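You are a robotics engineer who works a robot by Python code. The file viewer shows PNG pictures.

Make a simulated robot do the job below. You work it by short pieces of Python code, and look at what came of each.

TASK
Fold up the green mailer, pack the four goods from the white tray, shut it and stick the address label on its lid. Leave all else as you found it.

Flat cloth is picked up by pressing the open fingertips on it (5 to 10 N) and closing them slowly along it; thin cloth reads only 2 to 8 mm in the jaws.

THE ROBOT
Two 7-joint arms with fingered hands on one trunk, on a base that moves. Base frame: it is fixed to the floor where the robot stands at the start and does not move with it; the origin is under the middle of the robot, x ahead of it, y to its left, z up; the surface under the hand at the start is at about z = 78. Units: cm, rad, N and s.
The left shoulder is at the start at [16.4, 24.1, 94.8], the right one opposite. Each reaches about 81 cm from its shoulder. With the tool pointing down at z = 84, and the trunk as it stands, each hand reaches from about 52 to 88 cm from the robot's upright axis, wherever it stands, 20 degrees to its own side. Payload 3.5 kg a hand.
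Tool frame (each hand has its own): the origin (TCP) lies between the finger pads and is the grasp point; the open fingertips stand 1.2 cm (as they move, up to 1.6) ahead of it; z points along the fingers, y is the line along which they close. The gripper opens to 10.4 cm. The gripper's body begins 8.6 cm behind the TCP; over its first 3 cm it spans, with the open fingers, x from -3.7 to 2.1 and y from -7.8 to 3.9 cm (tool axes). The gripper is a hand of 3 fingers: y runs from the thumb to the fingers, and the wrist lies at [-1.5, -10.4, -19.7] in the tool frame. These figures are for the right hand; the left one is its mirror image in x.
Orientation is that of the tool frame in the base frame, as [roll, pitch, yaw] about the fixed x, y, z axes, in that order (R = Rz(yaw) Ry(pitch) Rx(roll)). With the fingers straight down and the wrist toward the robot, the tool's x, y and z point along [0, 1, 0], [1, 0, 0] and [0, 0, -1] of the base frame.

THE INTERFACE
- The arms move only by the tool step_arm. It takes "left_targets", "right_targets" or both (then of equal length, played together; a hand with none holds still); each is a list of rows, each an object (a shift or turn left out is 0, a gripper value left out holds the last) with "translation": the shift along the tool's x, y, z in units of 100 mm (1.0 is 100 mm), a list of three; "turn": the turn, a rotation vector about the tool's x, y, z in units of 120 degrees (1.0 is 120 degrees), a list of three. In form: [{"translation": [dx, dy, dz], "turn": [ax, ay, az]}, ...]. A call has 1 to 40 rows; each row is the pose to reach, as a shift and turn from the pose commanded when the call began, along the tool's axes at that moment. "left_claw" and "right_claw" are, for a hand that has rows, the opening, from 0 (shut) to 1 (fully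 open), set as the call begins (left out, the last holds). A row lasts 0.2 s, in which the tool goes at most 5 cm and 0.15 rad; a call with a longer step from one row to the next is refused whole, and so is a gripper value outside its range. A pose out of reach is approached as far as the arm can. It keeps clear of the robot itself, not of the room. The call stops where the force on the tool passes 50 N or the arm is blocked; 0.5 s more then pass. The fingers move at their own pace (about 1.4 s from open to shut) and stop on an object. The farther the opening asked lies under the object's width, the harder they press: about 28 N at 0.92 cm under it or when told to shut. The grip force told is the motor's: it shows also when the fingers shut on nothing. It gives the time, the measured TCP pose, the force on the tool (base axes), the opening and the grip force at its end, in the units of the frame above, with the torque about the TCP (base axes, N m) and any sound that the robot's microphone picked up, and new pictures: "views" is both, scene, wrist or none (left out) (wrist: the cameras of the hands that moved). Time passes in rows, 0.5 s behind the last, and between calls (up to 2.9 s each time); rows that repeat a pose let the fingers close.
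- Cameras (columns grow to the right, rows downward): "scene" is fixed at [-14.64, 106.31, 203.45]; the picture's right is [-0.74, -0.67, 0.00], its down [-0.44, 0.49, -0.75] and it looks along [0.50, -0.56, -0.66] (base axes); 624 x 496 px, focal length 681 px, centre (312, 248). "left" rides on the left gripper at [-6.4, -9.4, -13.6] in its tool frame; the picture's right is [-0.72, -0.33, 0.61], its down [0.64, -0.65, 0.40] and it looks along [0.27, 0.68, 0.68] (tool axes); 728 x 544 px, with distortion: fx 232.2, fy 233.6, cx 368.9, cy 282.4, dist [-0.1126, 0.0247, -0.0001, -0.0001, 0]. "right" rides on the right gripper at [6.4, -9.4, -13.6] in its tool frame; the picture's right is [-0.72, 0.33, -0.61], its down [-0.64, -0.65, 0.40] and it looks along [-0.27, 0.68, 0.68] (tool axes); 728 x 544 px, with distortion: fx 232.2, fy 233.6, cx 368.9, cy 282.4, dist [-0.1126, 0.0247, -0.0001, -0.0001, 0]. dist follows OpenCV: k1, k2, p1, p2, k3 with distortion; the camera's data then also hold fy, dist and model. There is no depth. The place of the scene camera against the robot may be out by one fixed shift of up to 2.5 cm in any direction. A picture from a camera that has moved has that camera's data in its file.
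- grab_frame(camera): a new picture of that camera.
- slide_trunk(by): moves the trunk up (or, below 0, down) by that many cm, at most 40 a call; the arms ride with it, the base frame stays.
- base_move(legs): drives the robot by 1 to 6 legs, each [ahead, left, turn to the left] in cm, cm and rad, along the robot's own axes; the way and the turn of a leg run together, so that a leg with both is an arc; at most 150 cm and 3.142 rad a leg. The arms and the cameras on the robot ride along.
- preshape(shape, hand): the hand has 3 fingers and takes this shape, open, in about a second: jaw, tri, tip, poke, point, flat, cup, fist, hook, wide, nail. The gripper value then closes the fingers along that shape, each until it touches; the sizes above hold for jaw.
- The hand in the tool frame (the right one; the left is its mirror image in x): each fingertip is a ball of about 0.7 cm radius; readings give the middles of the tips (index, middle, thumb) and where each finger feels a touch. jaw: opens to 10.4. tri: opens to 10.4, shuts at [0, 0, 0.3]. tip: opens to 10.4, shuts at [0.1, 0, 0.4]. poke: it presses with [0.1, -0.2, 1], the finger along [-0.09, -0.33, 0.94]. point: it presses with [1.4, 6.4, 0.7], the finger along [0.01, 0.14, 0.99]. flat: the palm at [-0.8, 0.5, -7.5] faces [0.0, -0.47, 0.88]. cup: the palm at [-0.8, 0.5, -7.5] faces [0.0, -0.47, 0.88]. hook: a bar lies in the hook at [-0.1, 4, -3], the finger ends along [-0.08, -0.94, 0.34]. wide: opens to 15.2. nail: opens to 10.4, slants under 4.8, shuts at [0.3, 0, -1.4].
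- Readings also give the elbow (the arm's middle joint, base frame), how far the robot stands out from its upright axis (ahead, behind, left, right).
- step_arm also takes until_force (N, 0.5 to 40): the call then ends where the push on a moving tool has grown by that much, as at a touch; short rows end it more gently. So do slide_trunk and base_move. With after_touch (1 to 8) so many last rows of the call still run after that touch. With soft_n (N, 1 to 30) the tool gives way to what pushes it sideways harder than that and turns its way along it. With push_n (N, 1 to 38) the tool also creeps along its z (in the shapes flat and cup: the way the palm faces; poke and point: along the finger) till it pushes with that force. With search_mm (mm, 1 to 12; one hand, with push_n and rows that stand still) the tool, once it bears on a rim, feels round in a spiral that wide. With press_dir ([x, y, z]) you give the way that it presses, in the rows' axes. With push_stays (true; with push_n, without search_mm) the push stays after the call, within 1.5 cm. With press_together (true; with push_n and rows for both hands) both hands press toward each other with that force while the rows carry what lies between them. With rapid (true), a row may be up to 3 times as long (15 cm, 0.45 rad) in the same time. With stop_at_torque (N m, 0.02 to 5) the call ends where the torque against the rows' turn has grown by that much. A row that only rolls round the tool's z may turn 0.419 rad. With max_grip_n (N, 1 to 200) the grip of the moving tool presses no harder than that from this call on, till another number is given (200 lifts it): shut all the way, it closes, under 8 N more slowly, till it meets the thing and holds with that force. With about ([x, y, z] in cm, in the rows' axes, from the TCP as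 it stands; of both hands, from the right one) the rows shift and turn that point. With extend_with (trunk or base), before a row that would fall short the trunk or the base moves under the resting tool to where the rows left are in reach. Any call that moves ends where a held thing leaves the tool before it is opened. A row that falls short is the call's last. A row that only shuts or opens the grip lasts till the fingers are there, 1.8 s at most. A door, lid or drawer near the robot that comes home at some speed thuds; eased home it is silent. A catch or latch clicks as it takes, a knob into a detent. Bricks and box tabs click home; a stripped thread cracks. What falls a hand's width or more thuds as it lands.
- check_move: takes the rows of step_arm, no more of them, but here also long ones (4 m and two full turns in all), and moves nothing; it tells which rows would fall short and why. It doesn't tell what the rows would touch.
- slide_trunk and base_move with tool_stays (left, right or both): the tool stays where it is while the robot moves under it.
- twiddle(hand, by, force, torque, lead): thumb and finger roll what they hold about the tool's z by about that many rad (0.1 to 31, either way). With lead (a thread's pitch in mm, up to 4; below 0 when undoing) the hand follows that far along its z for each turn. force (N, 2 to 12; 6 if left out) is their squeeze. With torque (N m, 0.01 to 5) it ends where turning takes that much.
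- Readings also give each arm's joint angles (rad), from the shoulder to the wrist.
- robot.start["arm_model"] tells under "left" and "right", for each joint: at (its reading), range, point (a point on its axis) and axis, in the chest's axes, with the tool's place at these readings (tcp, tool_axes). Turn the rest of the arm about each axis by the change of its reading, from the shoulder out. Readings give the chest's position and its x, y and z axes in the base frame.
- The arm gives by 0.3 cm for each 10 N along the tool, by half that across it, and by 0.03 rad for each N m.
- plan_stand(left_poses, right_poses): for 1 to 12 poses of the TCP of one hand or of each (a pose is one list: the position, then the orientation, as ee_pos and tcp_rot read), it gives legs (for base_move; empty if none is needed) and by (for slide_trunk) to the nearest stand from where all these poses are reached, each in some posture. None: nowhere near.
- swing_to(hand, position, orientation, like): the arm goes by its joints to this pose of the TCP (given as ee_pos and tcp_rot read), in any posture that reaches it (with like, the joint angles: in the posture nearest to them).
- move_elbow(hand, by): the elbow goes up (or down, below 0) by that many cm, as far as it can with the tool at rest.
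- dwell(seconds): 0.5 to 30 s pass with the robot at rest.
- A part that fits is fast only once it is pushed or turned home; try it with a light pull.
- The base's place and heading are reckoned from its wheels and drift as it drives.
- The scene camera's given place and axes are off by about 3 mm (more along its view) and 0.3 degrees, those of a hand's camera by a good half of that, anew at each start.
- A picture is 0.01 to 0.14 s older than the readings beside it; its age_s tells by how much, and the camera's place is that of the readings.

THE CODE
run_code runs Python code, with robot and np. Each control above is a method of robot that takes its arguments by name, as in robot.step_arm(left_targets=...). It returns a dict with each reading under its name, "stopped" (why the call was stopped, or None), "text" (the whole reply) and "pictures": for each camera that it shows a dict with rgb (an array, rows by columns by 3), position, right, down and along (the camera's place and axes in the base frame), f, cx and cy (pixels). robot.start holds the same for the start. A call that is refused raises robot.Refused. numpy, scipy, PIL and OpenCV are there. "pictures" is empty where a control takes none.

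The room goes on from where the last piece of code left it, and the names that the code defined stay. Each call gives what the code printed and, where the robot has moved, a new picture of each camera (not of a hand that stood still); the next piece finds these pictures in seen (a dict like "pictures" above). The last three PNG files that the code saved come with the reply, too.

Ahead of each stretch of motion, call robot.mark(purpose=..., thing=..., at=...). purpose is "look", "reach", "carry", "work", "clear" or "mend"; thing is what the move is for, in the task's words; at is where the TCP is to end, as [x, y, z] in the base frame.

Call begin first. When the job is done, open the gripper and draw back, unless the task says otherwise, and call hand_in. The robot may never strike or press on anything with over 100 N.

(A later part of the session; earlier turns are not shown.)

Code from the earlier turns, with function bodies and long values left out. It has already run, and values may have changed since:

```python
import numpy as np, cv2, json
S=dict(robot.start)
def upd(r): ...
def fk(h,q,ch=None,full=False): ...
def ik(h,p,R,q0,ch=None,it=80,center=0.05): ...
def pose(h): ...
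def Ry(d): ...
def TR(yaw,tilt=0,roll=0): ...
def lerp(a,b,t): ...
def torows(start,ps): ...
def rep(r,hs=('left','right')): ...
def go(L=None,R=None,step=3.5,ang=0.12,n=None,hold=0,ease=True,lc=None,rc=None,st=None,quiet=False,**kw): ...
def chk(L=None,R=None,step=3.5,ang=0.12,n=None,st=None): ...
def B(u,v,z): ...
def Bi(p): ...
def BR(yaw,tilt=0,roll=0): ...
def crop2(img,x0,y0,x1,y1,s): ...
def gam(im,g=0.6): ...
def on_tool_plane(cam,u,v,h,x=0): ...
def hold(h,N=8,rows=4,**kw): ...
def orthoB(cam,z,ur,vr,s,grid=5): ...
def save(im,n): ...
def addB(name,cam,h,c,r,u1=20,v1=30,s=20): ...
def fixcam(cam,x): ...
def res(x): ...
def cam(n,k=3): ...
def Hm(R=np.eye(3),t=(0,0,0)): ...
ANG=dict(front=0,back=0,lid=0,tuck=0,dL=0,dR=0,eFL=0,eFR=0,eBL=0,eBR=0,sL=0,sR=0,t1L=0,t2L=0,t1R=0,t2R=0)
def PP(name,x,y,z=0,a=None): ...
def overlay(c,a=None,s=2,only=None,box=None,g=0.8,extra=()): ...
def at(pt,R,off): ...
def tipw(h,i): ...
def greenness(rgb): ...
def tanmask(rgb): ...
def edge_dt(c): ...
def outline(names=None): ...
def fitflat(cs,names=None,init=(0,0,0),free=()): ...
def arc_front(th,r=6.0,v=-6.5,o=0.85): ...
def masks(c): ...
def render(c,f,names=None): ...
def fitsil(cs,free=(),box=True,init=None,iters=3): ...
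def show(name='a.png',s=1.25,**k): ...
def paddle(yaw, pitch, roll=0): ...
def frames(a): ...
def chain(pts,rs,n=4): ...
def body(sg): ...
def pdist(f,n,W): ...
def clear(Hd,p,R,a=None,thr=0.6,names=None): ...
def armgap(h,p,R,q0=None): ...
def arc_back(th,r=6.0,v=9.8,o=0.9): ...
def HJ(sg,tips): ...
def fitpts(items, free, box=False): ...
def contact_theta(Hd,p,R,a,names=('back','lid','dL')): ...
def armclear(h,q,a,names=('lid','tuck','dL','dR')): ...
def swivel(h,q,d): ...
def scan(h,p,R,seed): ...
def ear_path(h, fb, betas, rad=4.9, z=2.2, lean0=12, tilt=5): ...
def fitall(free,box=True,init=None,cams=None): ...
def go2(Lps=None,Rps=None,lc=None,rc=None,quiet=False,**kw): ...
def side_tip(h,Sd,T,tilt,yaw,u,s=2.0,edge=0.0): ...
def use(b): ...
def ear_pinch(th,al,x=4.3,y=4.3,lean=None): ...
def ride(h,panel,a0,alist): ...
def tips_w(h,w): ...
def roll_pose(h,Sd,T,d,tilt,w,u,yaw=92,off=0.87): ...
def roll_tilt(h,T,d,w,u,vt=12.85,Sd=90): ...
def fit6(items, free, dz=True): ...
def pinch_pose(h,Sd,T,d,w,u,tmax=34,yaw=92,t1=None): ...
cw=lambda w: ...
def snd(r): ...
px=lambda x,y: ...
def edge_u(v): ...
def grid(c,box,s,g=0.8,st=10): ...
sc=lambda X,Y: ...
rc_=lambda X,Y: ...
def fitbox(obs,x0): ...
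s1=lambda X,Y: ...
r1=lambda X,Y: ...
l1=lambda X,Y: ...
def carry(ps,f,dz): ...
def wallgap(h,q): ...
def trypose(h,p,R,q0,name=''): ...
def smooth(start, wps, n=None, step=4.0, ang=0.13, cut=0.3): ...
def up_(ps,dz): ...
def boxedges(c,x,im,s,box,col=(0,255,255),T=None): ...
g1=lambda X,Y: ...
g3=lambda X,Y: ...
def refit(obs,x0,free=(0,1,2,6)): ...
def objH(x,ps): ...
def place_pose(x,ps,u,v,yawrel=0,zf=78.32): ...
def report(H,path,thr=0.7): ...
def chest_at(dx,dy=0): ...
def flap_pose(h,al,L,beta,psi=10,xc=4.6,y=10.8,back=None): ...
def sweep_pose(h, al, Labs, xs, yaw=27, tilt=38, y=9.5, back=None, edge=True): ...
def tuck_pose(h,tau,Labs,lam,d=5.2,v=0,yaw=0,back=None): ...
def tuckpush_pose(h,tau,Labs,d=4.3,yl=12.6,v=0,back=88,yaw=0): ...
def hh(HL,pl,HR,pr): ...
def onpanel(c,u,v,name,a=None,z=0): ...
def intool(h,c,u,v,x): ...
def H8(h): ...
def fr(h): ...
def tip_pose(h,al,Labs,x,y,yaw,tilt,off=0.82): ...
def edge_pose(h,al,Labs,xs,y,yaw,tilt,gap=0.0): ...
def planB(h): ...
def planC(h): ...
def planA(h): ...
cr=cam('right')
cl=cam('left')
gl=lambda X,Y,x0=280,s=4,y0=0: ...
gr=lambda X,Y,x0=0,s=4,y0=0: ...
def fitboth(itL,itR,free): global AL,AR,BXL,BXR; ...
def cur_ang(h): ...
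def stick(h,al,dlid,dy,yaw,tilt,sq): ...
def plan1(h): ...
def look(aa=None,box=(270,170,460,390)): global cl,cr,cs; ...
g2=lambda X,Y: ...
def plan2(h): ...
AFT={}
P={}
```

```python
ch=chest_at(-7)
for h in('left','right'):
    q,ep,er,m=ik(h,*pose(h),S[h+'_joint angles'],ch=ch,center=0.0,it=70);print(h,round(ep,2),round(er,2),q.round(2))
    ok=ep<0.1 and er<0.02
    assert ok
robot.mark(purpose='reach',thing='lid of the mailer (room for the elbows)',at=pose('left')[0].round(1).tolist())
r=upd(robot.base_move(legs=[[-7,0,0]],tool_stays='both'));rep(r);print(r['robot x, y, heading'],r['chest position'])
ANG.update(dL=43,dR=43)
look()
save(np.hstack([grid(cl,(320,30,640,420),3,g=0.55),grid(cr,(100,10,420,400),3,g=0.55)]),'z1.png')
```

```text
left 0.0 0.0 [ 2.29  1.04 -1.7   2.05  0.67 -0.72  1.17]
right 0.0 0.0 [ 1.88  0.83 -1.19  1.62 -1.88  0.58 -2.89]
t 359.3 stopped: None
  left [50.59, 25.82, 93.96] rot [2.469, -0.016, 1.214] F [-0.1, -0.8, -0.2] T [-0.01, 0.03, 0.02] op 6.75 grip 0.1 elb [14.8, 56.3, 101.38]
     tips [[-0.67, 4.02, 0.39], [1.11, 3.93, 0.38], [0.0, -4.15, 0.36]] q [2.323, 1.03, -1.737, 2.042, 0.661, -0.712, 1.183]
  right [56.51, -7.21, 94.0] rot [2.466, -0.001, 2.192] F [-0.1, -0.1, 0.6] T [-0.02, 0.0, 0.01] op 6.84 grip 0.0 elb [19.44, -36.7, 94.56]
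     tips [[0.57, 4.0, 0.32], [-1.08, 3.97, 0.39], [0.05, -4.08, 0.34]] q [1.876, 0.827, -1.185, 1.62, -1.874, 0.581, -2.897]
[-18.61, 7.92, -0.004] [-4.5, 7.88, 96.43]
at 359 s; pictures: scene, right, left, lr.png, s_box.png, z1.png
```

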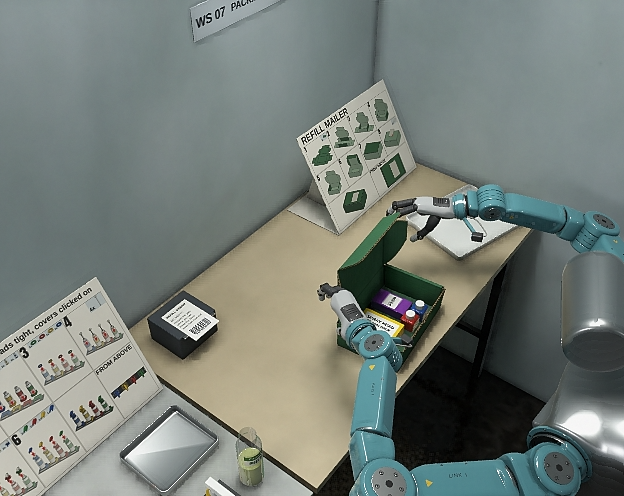

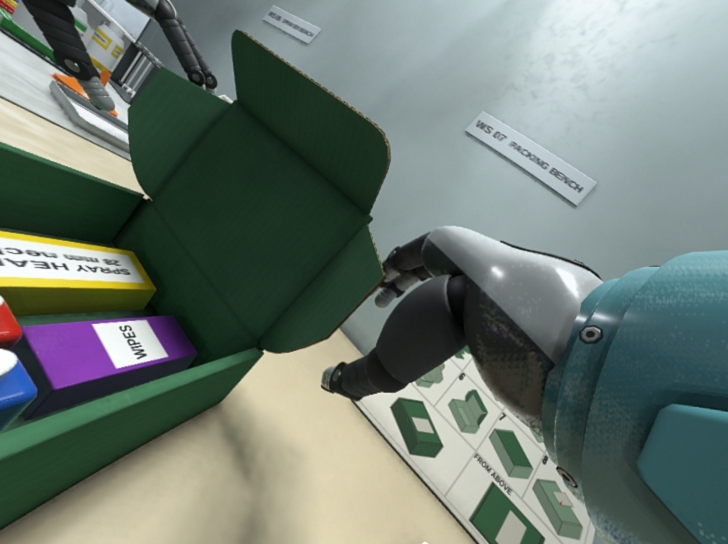

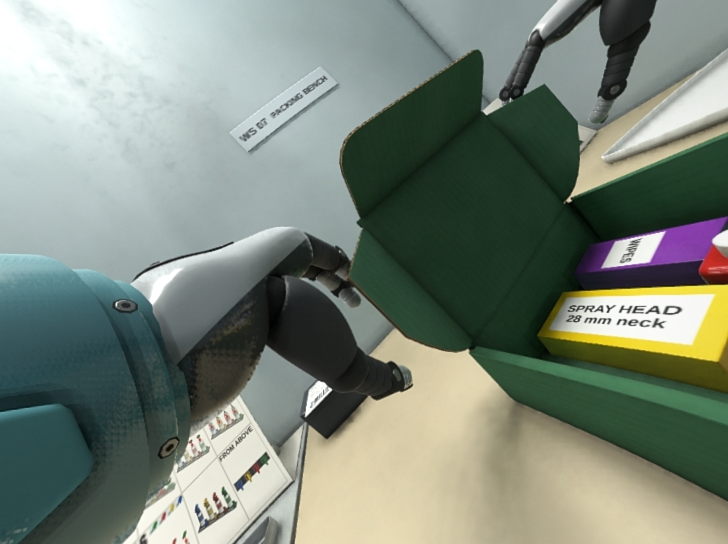

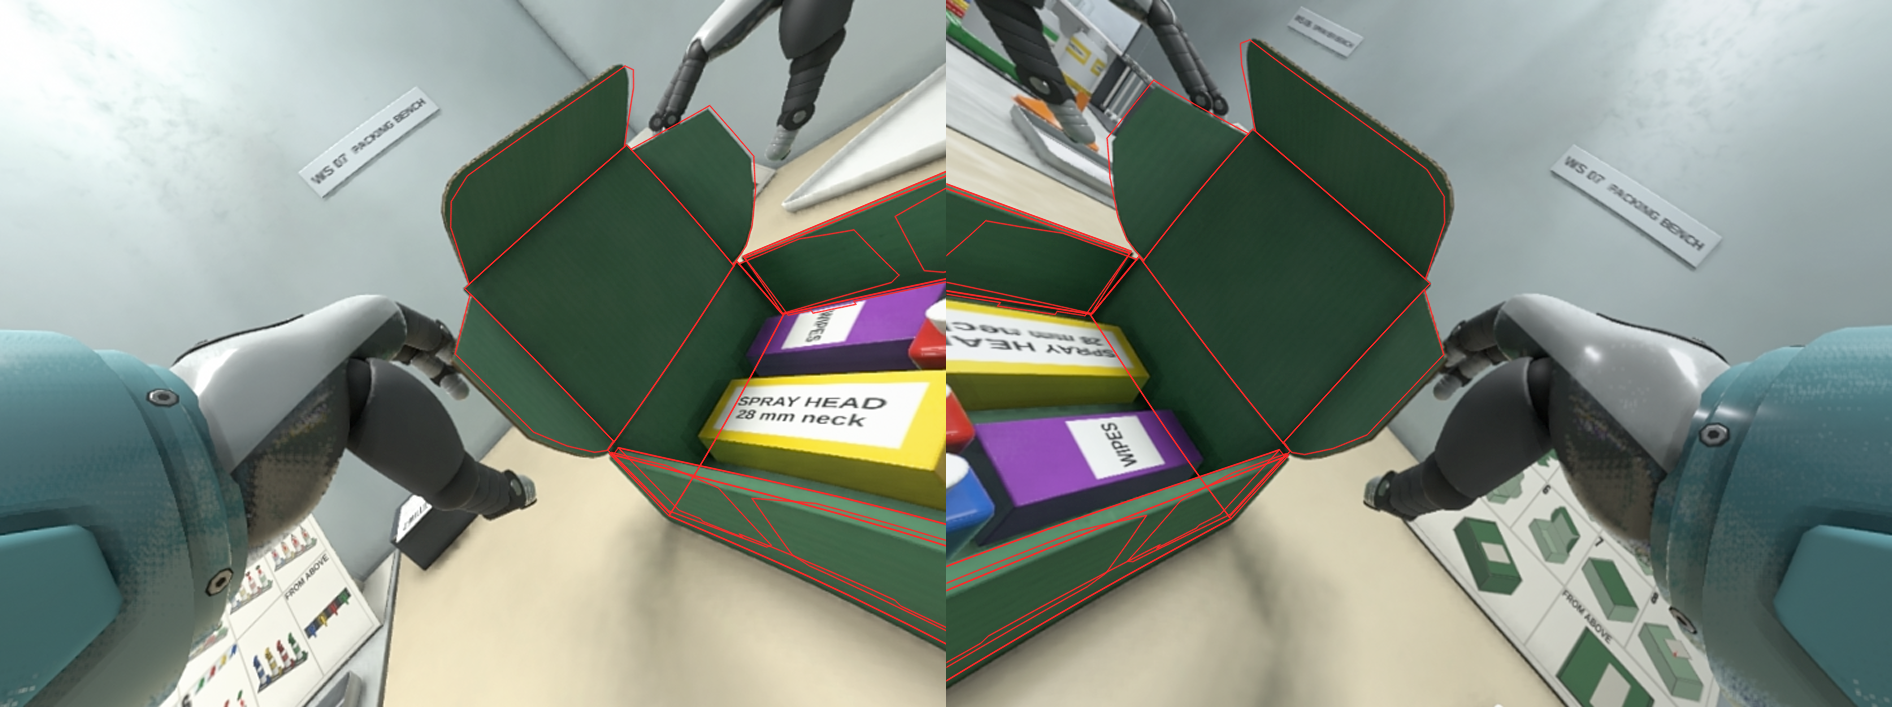

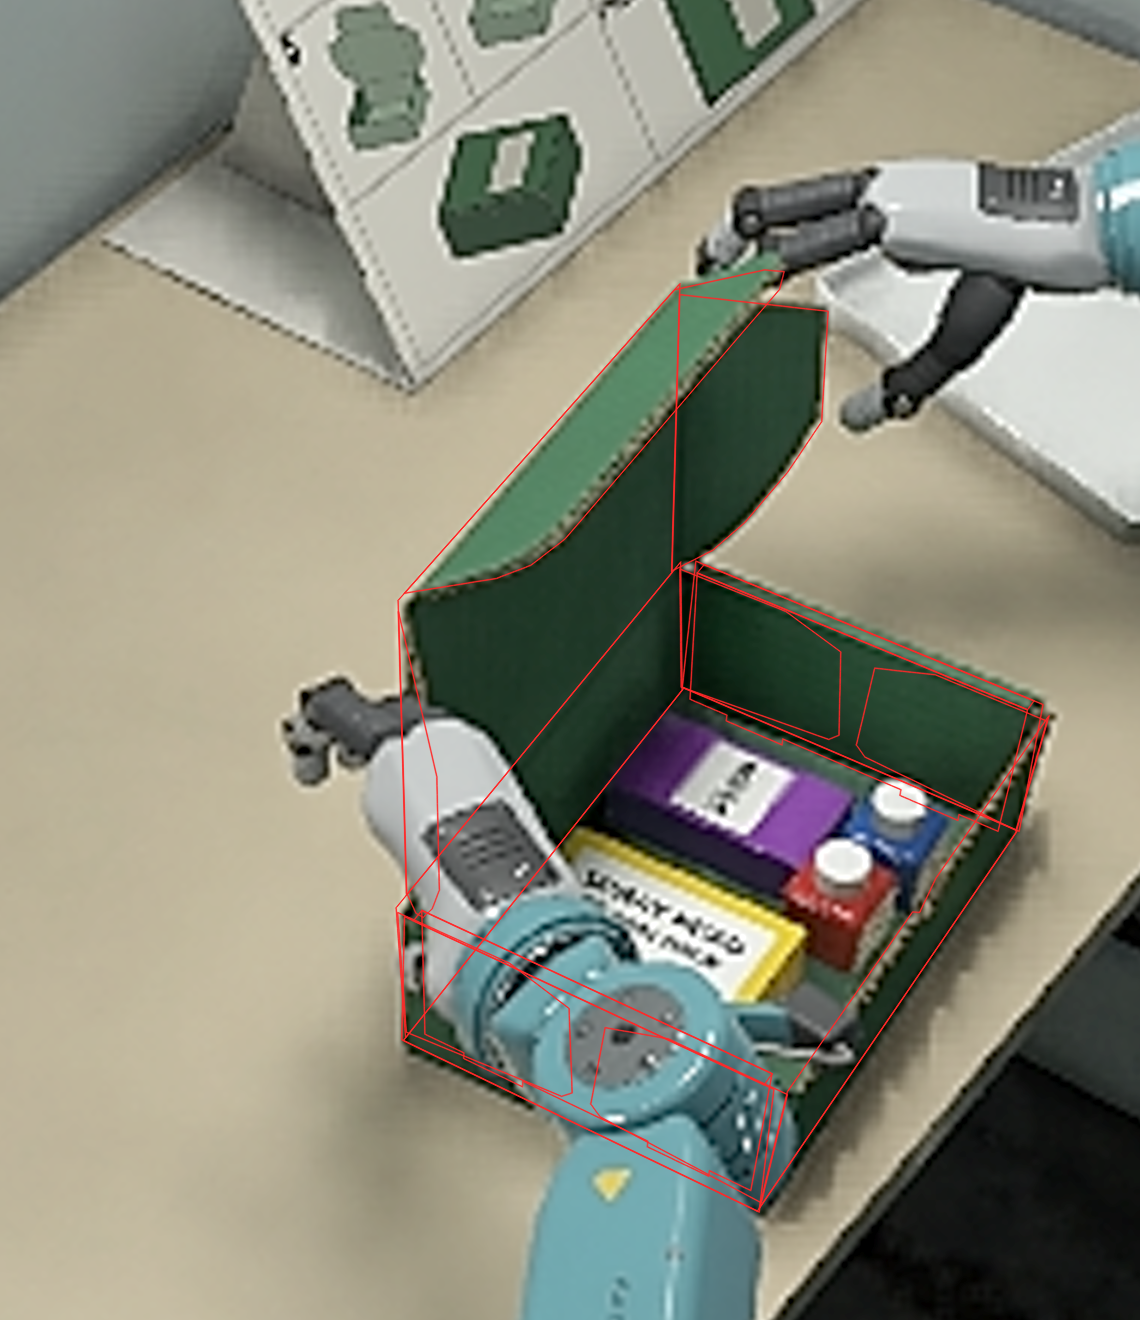

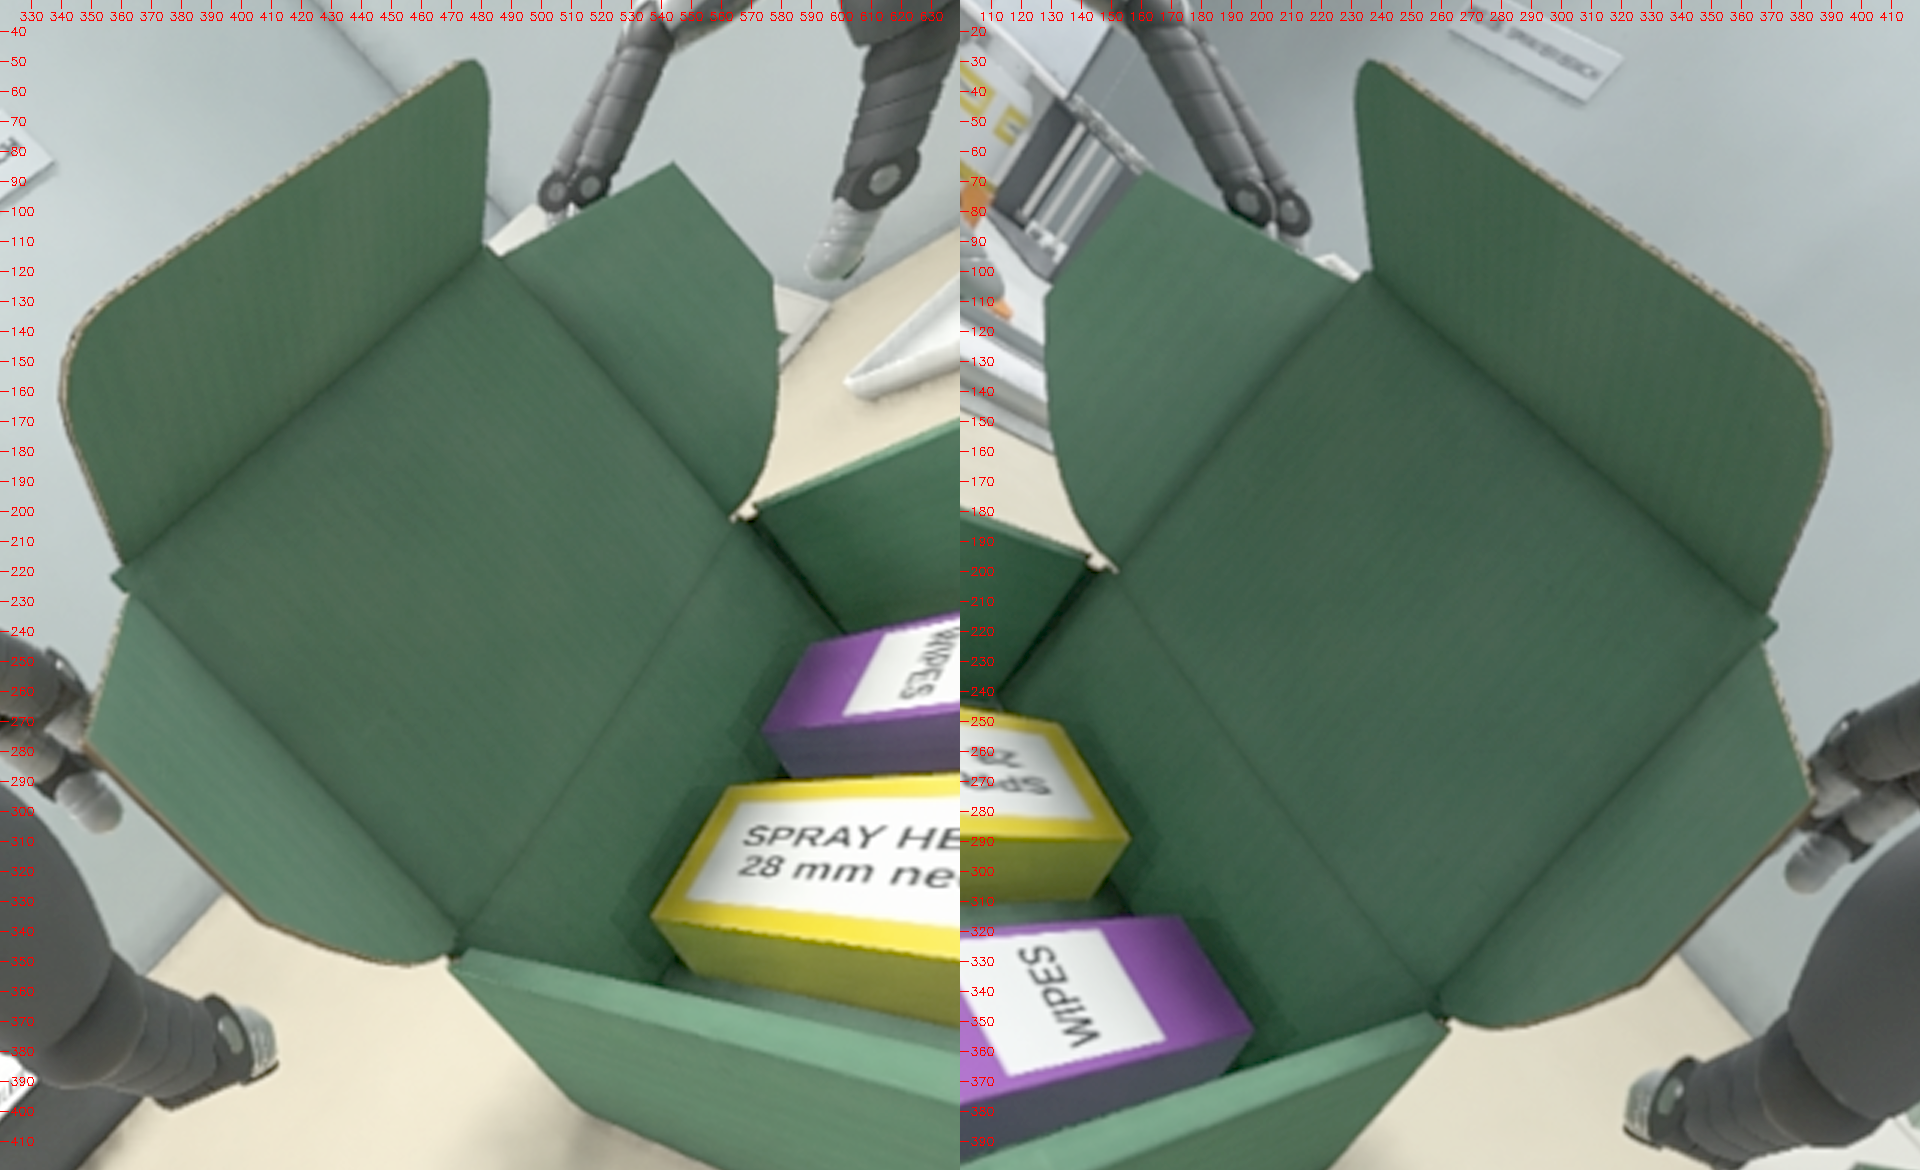

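```python
a_=lambda X,Y:gl(X,Y,320,3,30);b_=lambda X,Y:gr(X-960,Y,100,3,10)
itL=[(cl,'dL',(6.4,-12.5,0.0),a_(87,740)),(cl,'dL',(6.4,-6.7,-0.05),a_(260,918)),(cl,'lid',(15.4,10.9,0.0),a_(110,577)),(cl,'lid',(15.4,-10.9,0.1),a_(487,247)),(cl,'dR',(6.4,12.5,0.12),a_(673,162)),(cl,'dR',(6.4,6.7,0.12),a_(772,277)),(cl,'lid',(0,-10.9,0.1),a_(733,520)),(cl,'base',(8.0,11.99,-0.15),a_(580,1110))]
itR=[(cr,'dR',(6.4,12.5,0.0),b_(1813,798)),(cr,'dR',(6.4,6.7,-0.05),b_(1645,984)),(cr,'lid',(15.4,-10.9,0.0),b_(1778,627)),(cr,'lid',(15.4,10.9,0.1),b_(1366,271)),(cr,'dL',(6.4,-12.5,0.12),b_(1143,172)),(cr,'dL',(6.4,-6.7,0.12),b_(1045,295)),(cr,'lid',(0,10.9,0.1),b_(1116,571)),(cr,'base',(8.0,-11.99,-0.15),(221.5,401))]
ANG['back']=84.5
fitboth(itL,itR,['lid','dL','dR'])
YW={'left':(30,37),'right':(24,27)}
def planB(h):
    k=[(42,-4,10.8,1.6),(43,-4,10.8,0.85),(52,-3.5,10.75,0.8),(62,-3,10.7,0.76),(73,-2,10.65,0.72),(84,-1,10.6,0.7),(92,0,10.55,0.68),(97,0.5,10.5,0.68)]
    return [tip_pose(h,al,L,2.9,y,YW[h][0],39,off) for al,L,y,off in k]
def planC(h,al=97,Ls=(3,8,14,21,29,37,45,52,58,62),y=10.5):
    return [tip_pose(h,al,L,2.9,y-0.3*min(1,L/25),YW[h][0]+(YW[h][1]-YW[h][0])*L/62,39,0.68) for L in Ls]
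PL={}
for h in('left','right'):
    PL[h]=planB(h)+planC(h);fr(h);H=H8(h);print(h,Bi(pose(h)[0]).round(1))
    for ps,a in PL[h]:
        fr(h);print(' ',{k:round(v) for k,v in a.items()},Bi(ps[0]).round(2),clear(H,*ps,a=a,thr=0.9))
print(robot.check_move(left_targets=torows(pose('left'),[p for p,a in PL['left']]),right_targets=torows(pose('right'),[p for p,a in PL['right']]))['text'])
```

```text
{'lid': np.float64(2.8), 'dL': np.float64(40.9), 'dR': np.float64(38.2)} [46.77  8.18 78.3 ] 9.2 rms 0.6
[-1.1 -0.5  0.4 -0.   0.4  0.6  0.1 -0.7 -0.1 -0.1  0.   0.1  0.2  1.9  0.4 -0.8 -0.1]
{'lid': np.float64(3.0), 'dL': np.float64(37.2), 'dR': np.float64(41.1)} [46.95  7.71 78.2 ] 10.9 rms 0.9
[ 0.5  0.6 -0.6 -0.7  0.   0.6  0.1 -0.9  1.4 -1.7 -0.5  1.3 -0.4  1.7 -0.7 -0.8 -0.1]
left [ 6.6 16.8 15.7]
  {'lid': 2, 'dL': 42} [ 6.04 16.31 15.84] {'index/dL': 0.1}
  {'lid': 2, 'dL': 43} [ 5.43 15.79 15.89] {'index/dL': -0.6}
  {'lid': 2, 'dL': 52} [ 4.9  15.5  15.86] {'index/dL': -0.4}
  {'lid': 2, 'dL': 62} [ 4.39 15.12 15.82] {'index/dL': -0.2}
  {'lid': 4, 'dL': 73} [ 3.84 14.62 15.75] {'index/dL': -0.1}
  {'lid': 4, 'dL': 84} [ 3.41 14.09 15.67] {'index/dL': -0.1}
  {'lid': 6, 'dL': 92} [ 3.11 13.67 15.57] {'index/dL': -0.1}
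  {'lid': 6, 'dL': 97} [ 2.98 13.41 15.49] {'index/dL': -0.1}
  {'lid': 8, 'dL': 97} [ 2.54 13.42 15.31] {'index/dL': -0.1}
  {'lid': 14, 'dL': 97} [ 1.69 13.45 14.91] {'index/dL': -0.1}
  {'lid': 20, 'dL': 97} [ 0.72 13.48 14.33] {'index/dL': -0.1}
  {'lid': 26, 'dL': 97} [-0.31 13.51 13.52] {'index/dL': -0.1}
  {'lid': 34, 'dL': 97} [-1.37 13.55 12.5 ] {'index/dL': -0.1}
  {'lid': 42, 'dL': 97} [-2.3  13.59 11.38] {'index/dL': -0.1}
  {'lid': 50, 'dL': 97} [-3.07 13.63 10.14] {'index/dL': -0.1}
  {'lid': 58, 'dL': 97} [-3.59 13.66  8.96] {'index/lid': 0.7, 'index/dL': -0.1}
  {'lid': 64, 'dL': 97} [-3.92 13.69  7.91] {'index/lid': 0.5, 'index/dL': -0.1}
  {'lid': 68, 'dL': 97} [-4.08 13.71  7.19] {'index/lid': 0.4, 'index/dL': -0.1}
right [  6.6 -16.5  15.8]
  {'lid': 2, 'dR': 42} [  5.82 -16.03  15.84] {'index/dR': -0.1}
  {'lid': 2, 'dR': 43} [  5.22 -15.51  15.89] {'index/dR': -0.7}
  {'lid': 2, 'dR': 52} [  4.69 -15.22  15.86] {'index/dR': -0.5}
  {'lid': 2, 'dR': 62} [  4.18 -14.84  15.82] {'index/dR': -0.4}
  {'lid': 4, 'dR': 73} [  3.63 -14.34  15.75] {'index/dR': -0.1}
  {'lid': 4, 'dR': 84} [  3.19 -13.8   15.67] {'index/dR': -0.1}
  {'lid': 6, 'dR': 92} [  2.9  -13.38  15.57] {'index/dR': -0.1}
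  {'lid': 6, 'dR': 97} [  2.77 -13.13  15.49] {'index/dR': -0.1}
  {'lid': 8, 'dR': 97} [  2.32 -13.13  15.31] {'index/dR': -0.1}
  {'lid': 14, 'dR': 97} [  1.45 -13.15  14.91] {'index/dR': -0.1}
  {'lid': 20, 'dR': 97} [  0.47 -13.16  14.33] {'index/dR': -0.1}
  {'lid': 26, 'dR': 97} [ -0.58 -13.18  13.52] {'index/dR': -0.1}
  {'lid': 34, 'dR': 97} [ -1.67 -13.2   12.5 ] {'index/dR': -0.1}
  {'lid': 42, 'dR': 97} [ -2.62 -13.21  11.38] {'index/dR': -0.1}
  {'lid': 50, 'dR': 97} [ -3.41 -13.23  10.14] {'index/dR': -0.1}
  {'lid': 58, 'dR': 97} [ -3.96 -13.25   8.96] {'index/lid': 0.6, 'index/dR': -0.2}
  {'lid': 64, 'dR': 97} [ -4.3  -13.26   7.91] {'index/lid': 0.4, 'index/dR': -0.2}
  {'lid': 68, 'dR': 97} [ -4.47 -13.27   7.19] {'index/lid': 0.3, 'index/dR': -0.2}
every row is in reach
left fingertips at the last pose, as now bent (base frame): [[43.4, 18.9, 87.7], [44.2, 20.4, 87.7], [38.0, 22.4, 82.7]]
right fingertips at the last pose, as now bent (base frame): [[47.2, -3.7, 87.7], [48.3, -5.1, 87.7], [42.6, -8.1, 82.7]]
at 359 s; pictures: scene
```

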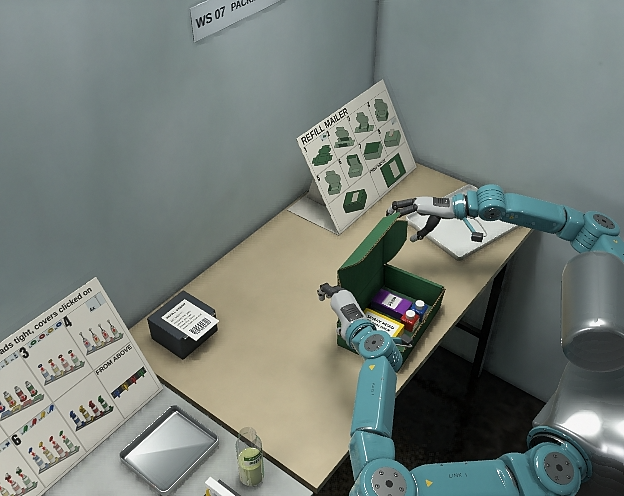

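```python
def planB(h):
    k=[(42,-3,10.8,1.7),(46,-2,10.8,1.15),(54,0,10.75,0.95),(64,1.5,10.7,0.8),(75,2.5,10.65,0.72),(85,3,10.6,0.7),(93,3,10.55,0.68),(97,3,10.5,0.68)]
    return [tip_pose(h,al,L,3.05,y,YW[h][0],39,off) for al,L,y,off in k]
P={h:[p for p,a in planB(h)] for h in('left','right')}
robot.mark(purpose='work',thing='dust flaps of the mailer',at=P['left'][-1][0].round(1).tolist())
r=go2(P['left'],P['right'])
ANG.update(lid=8.5,dL=97,dR=97)
look()
```

```text
t 361.4 stopped: None
  left [47.14, 22.01, 93.66] rot [2.461, 0.004, 1.218] F [0.5, 6.3, 1.4] T [-0.15, -0.09, 0.18] op 6.65 grip 0.1 elb [15.81, 55.55, 101.17]
     tips [[-0.44, 3.9, 0.46], [1.11, 3.93, 0.38], [0.0, -4.15, 0.36]] q [2.281, 0.997, -1.674, 2.197, 0.567, -0.881, 1.332]
  right [51.54, -4.97, 93.65] rot [2.452, -0.007, 2.179] F [-0.2, -5.6, 2.2] T [0.15, -0.05, -0.19] op 6.74 grip 0.0 elb [18.09, -37.97, 93.56]
     tips [[0.57, 4.0, 0.32], [-1.08, 3.97, 0.39], [0.05, -4.08, 0.34]] q [1.815, 0.888, -1.138, 1.883, -2.162, 0.66, -2.566]
   left_touch : [[-0.86, 4.45, 0.89], None, None]
   right_touch : [[1.0, 4.38, 0.9], None, None]
   left joints allow a turn about the tool's z of : [0.524, -2.094]
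   right joints allow a turn about the tool's z of : [5.934, -0.175]
at 362 s; pictures: scene, right, left, lr.png, s_box.png
```

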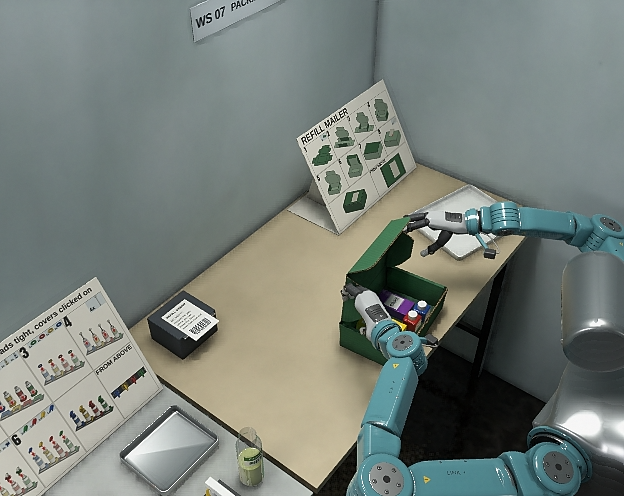

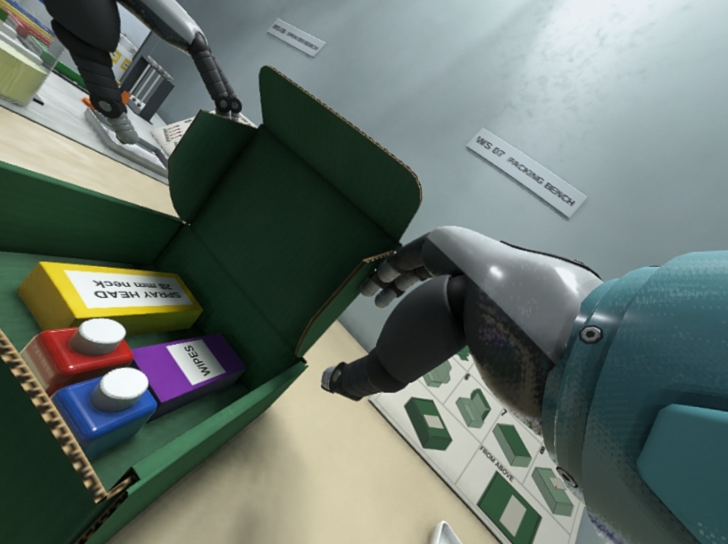

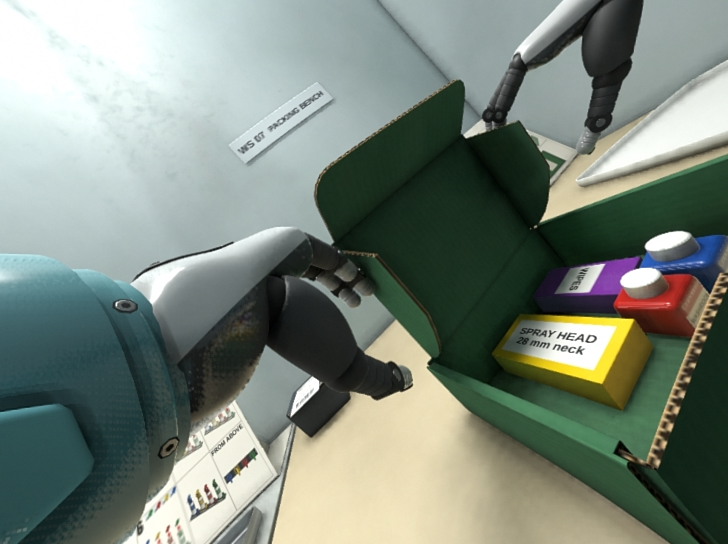

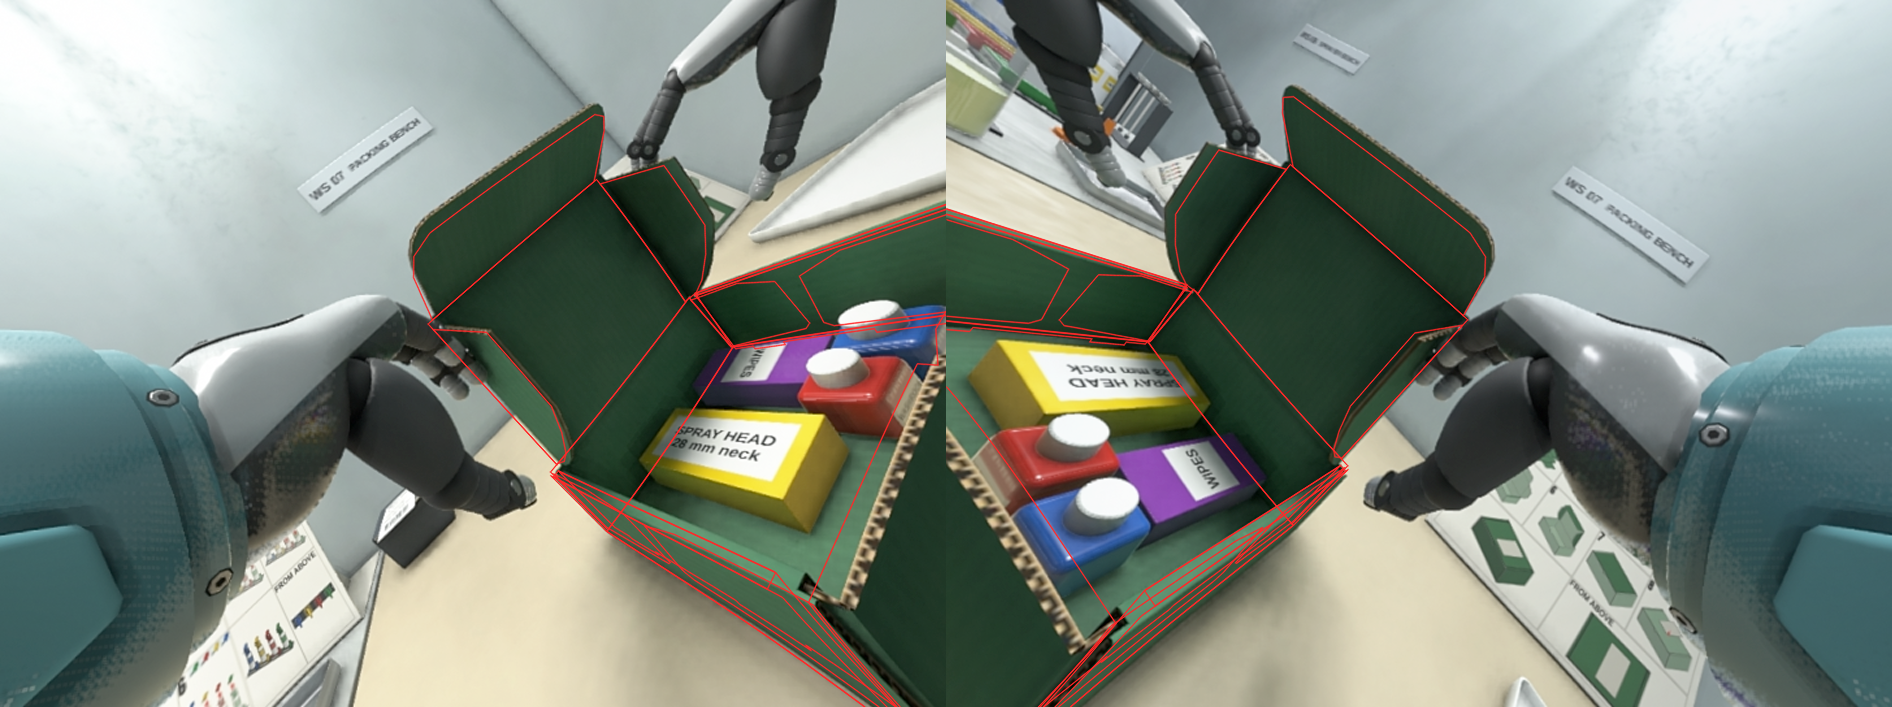

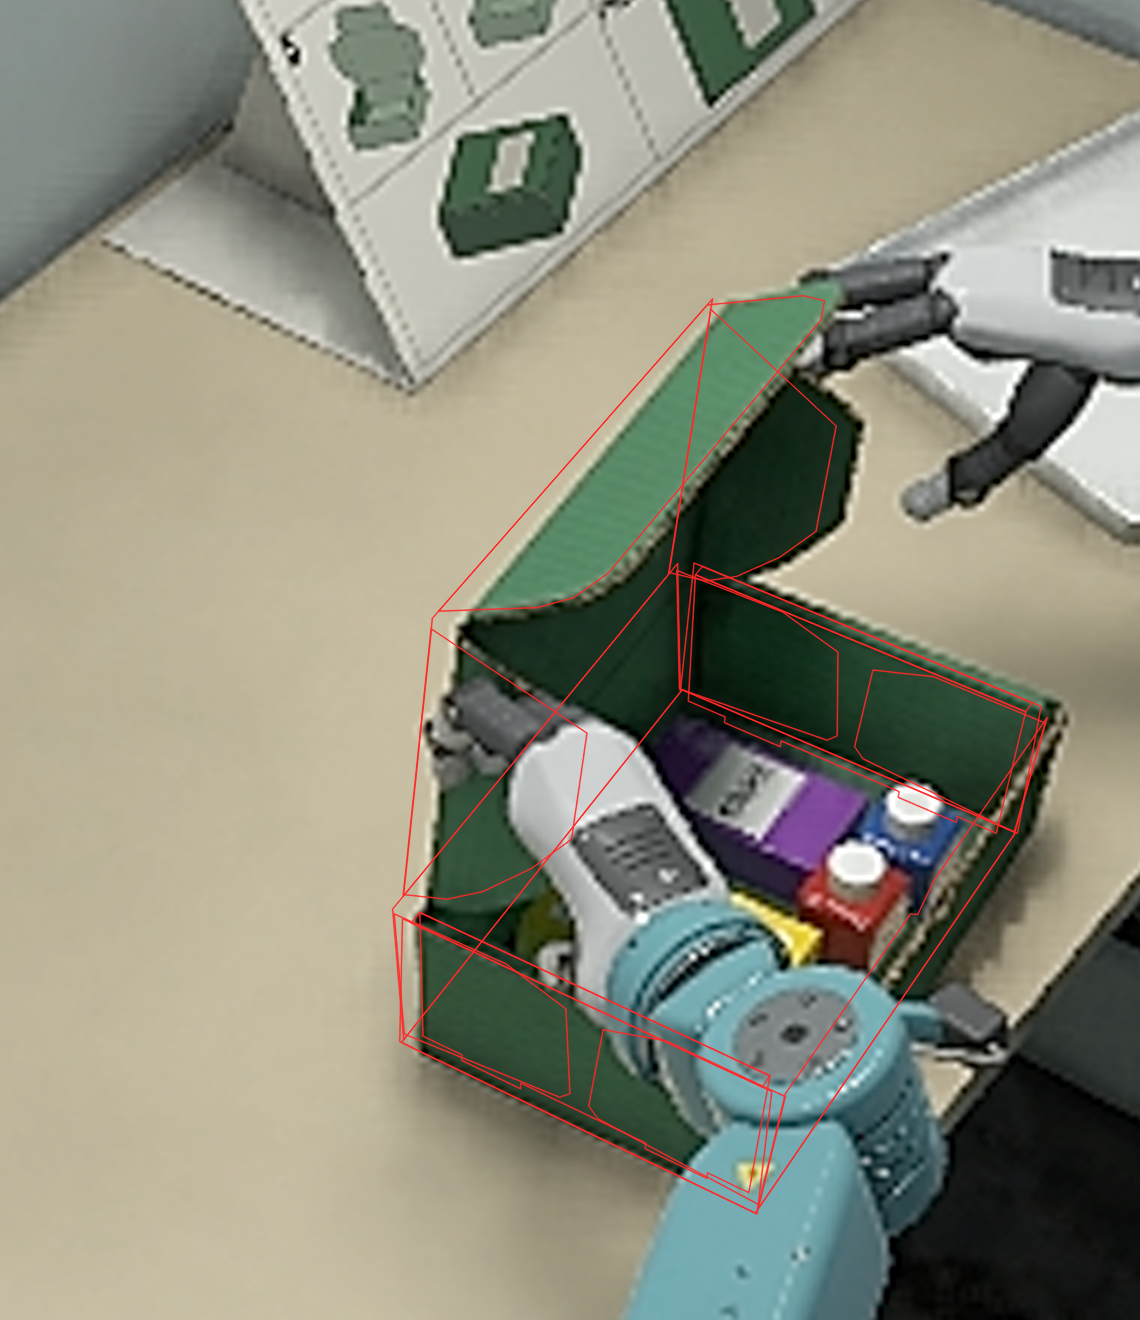

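```python
save(grid(cl,(300,60,728,520),4,g=0.5),'z1.png')
save(grid(cr,(0,50,440,520),4,g=0.5),'z2.png')
```

```text
at 362 s; pictures: z1.png, z2.png
```

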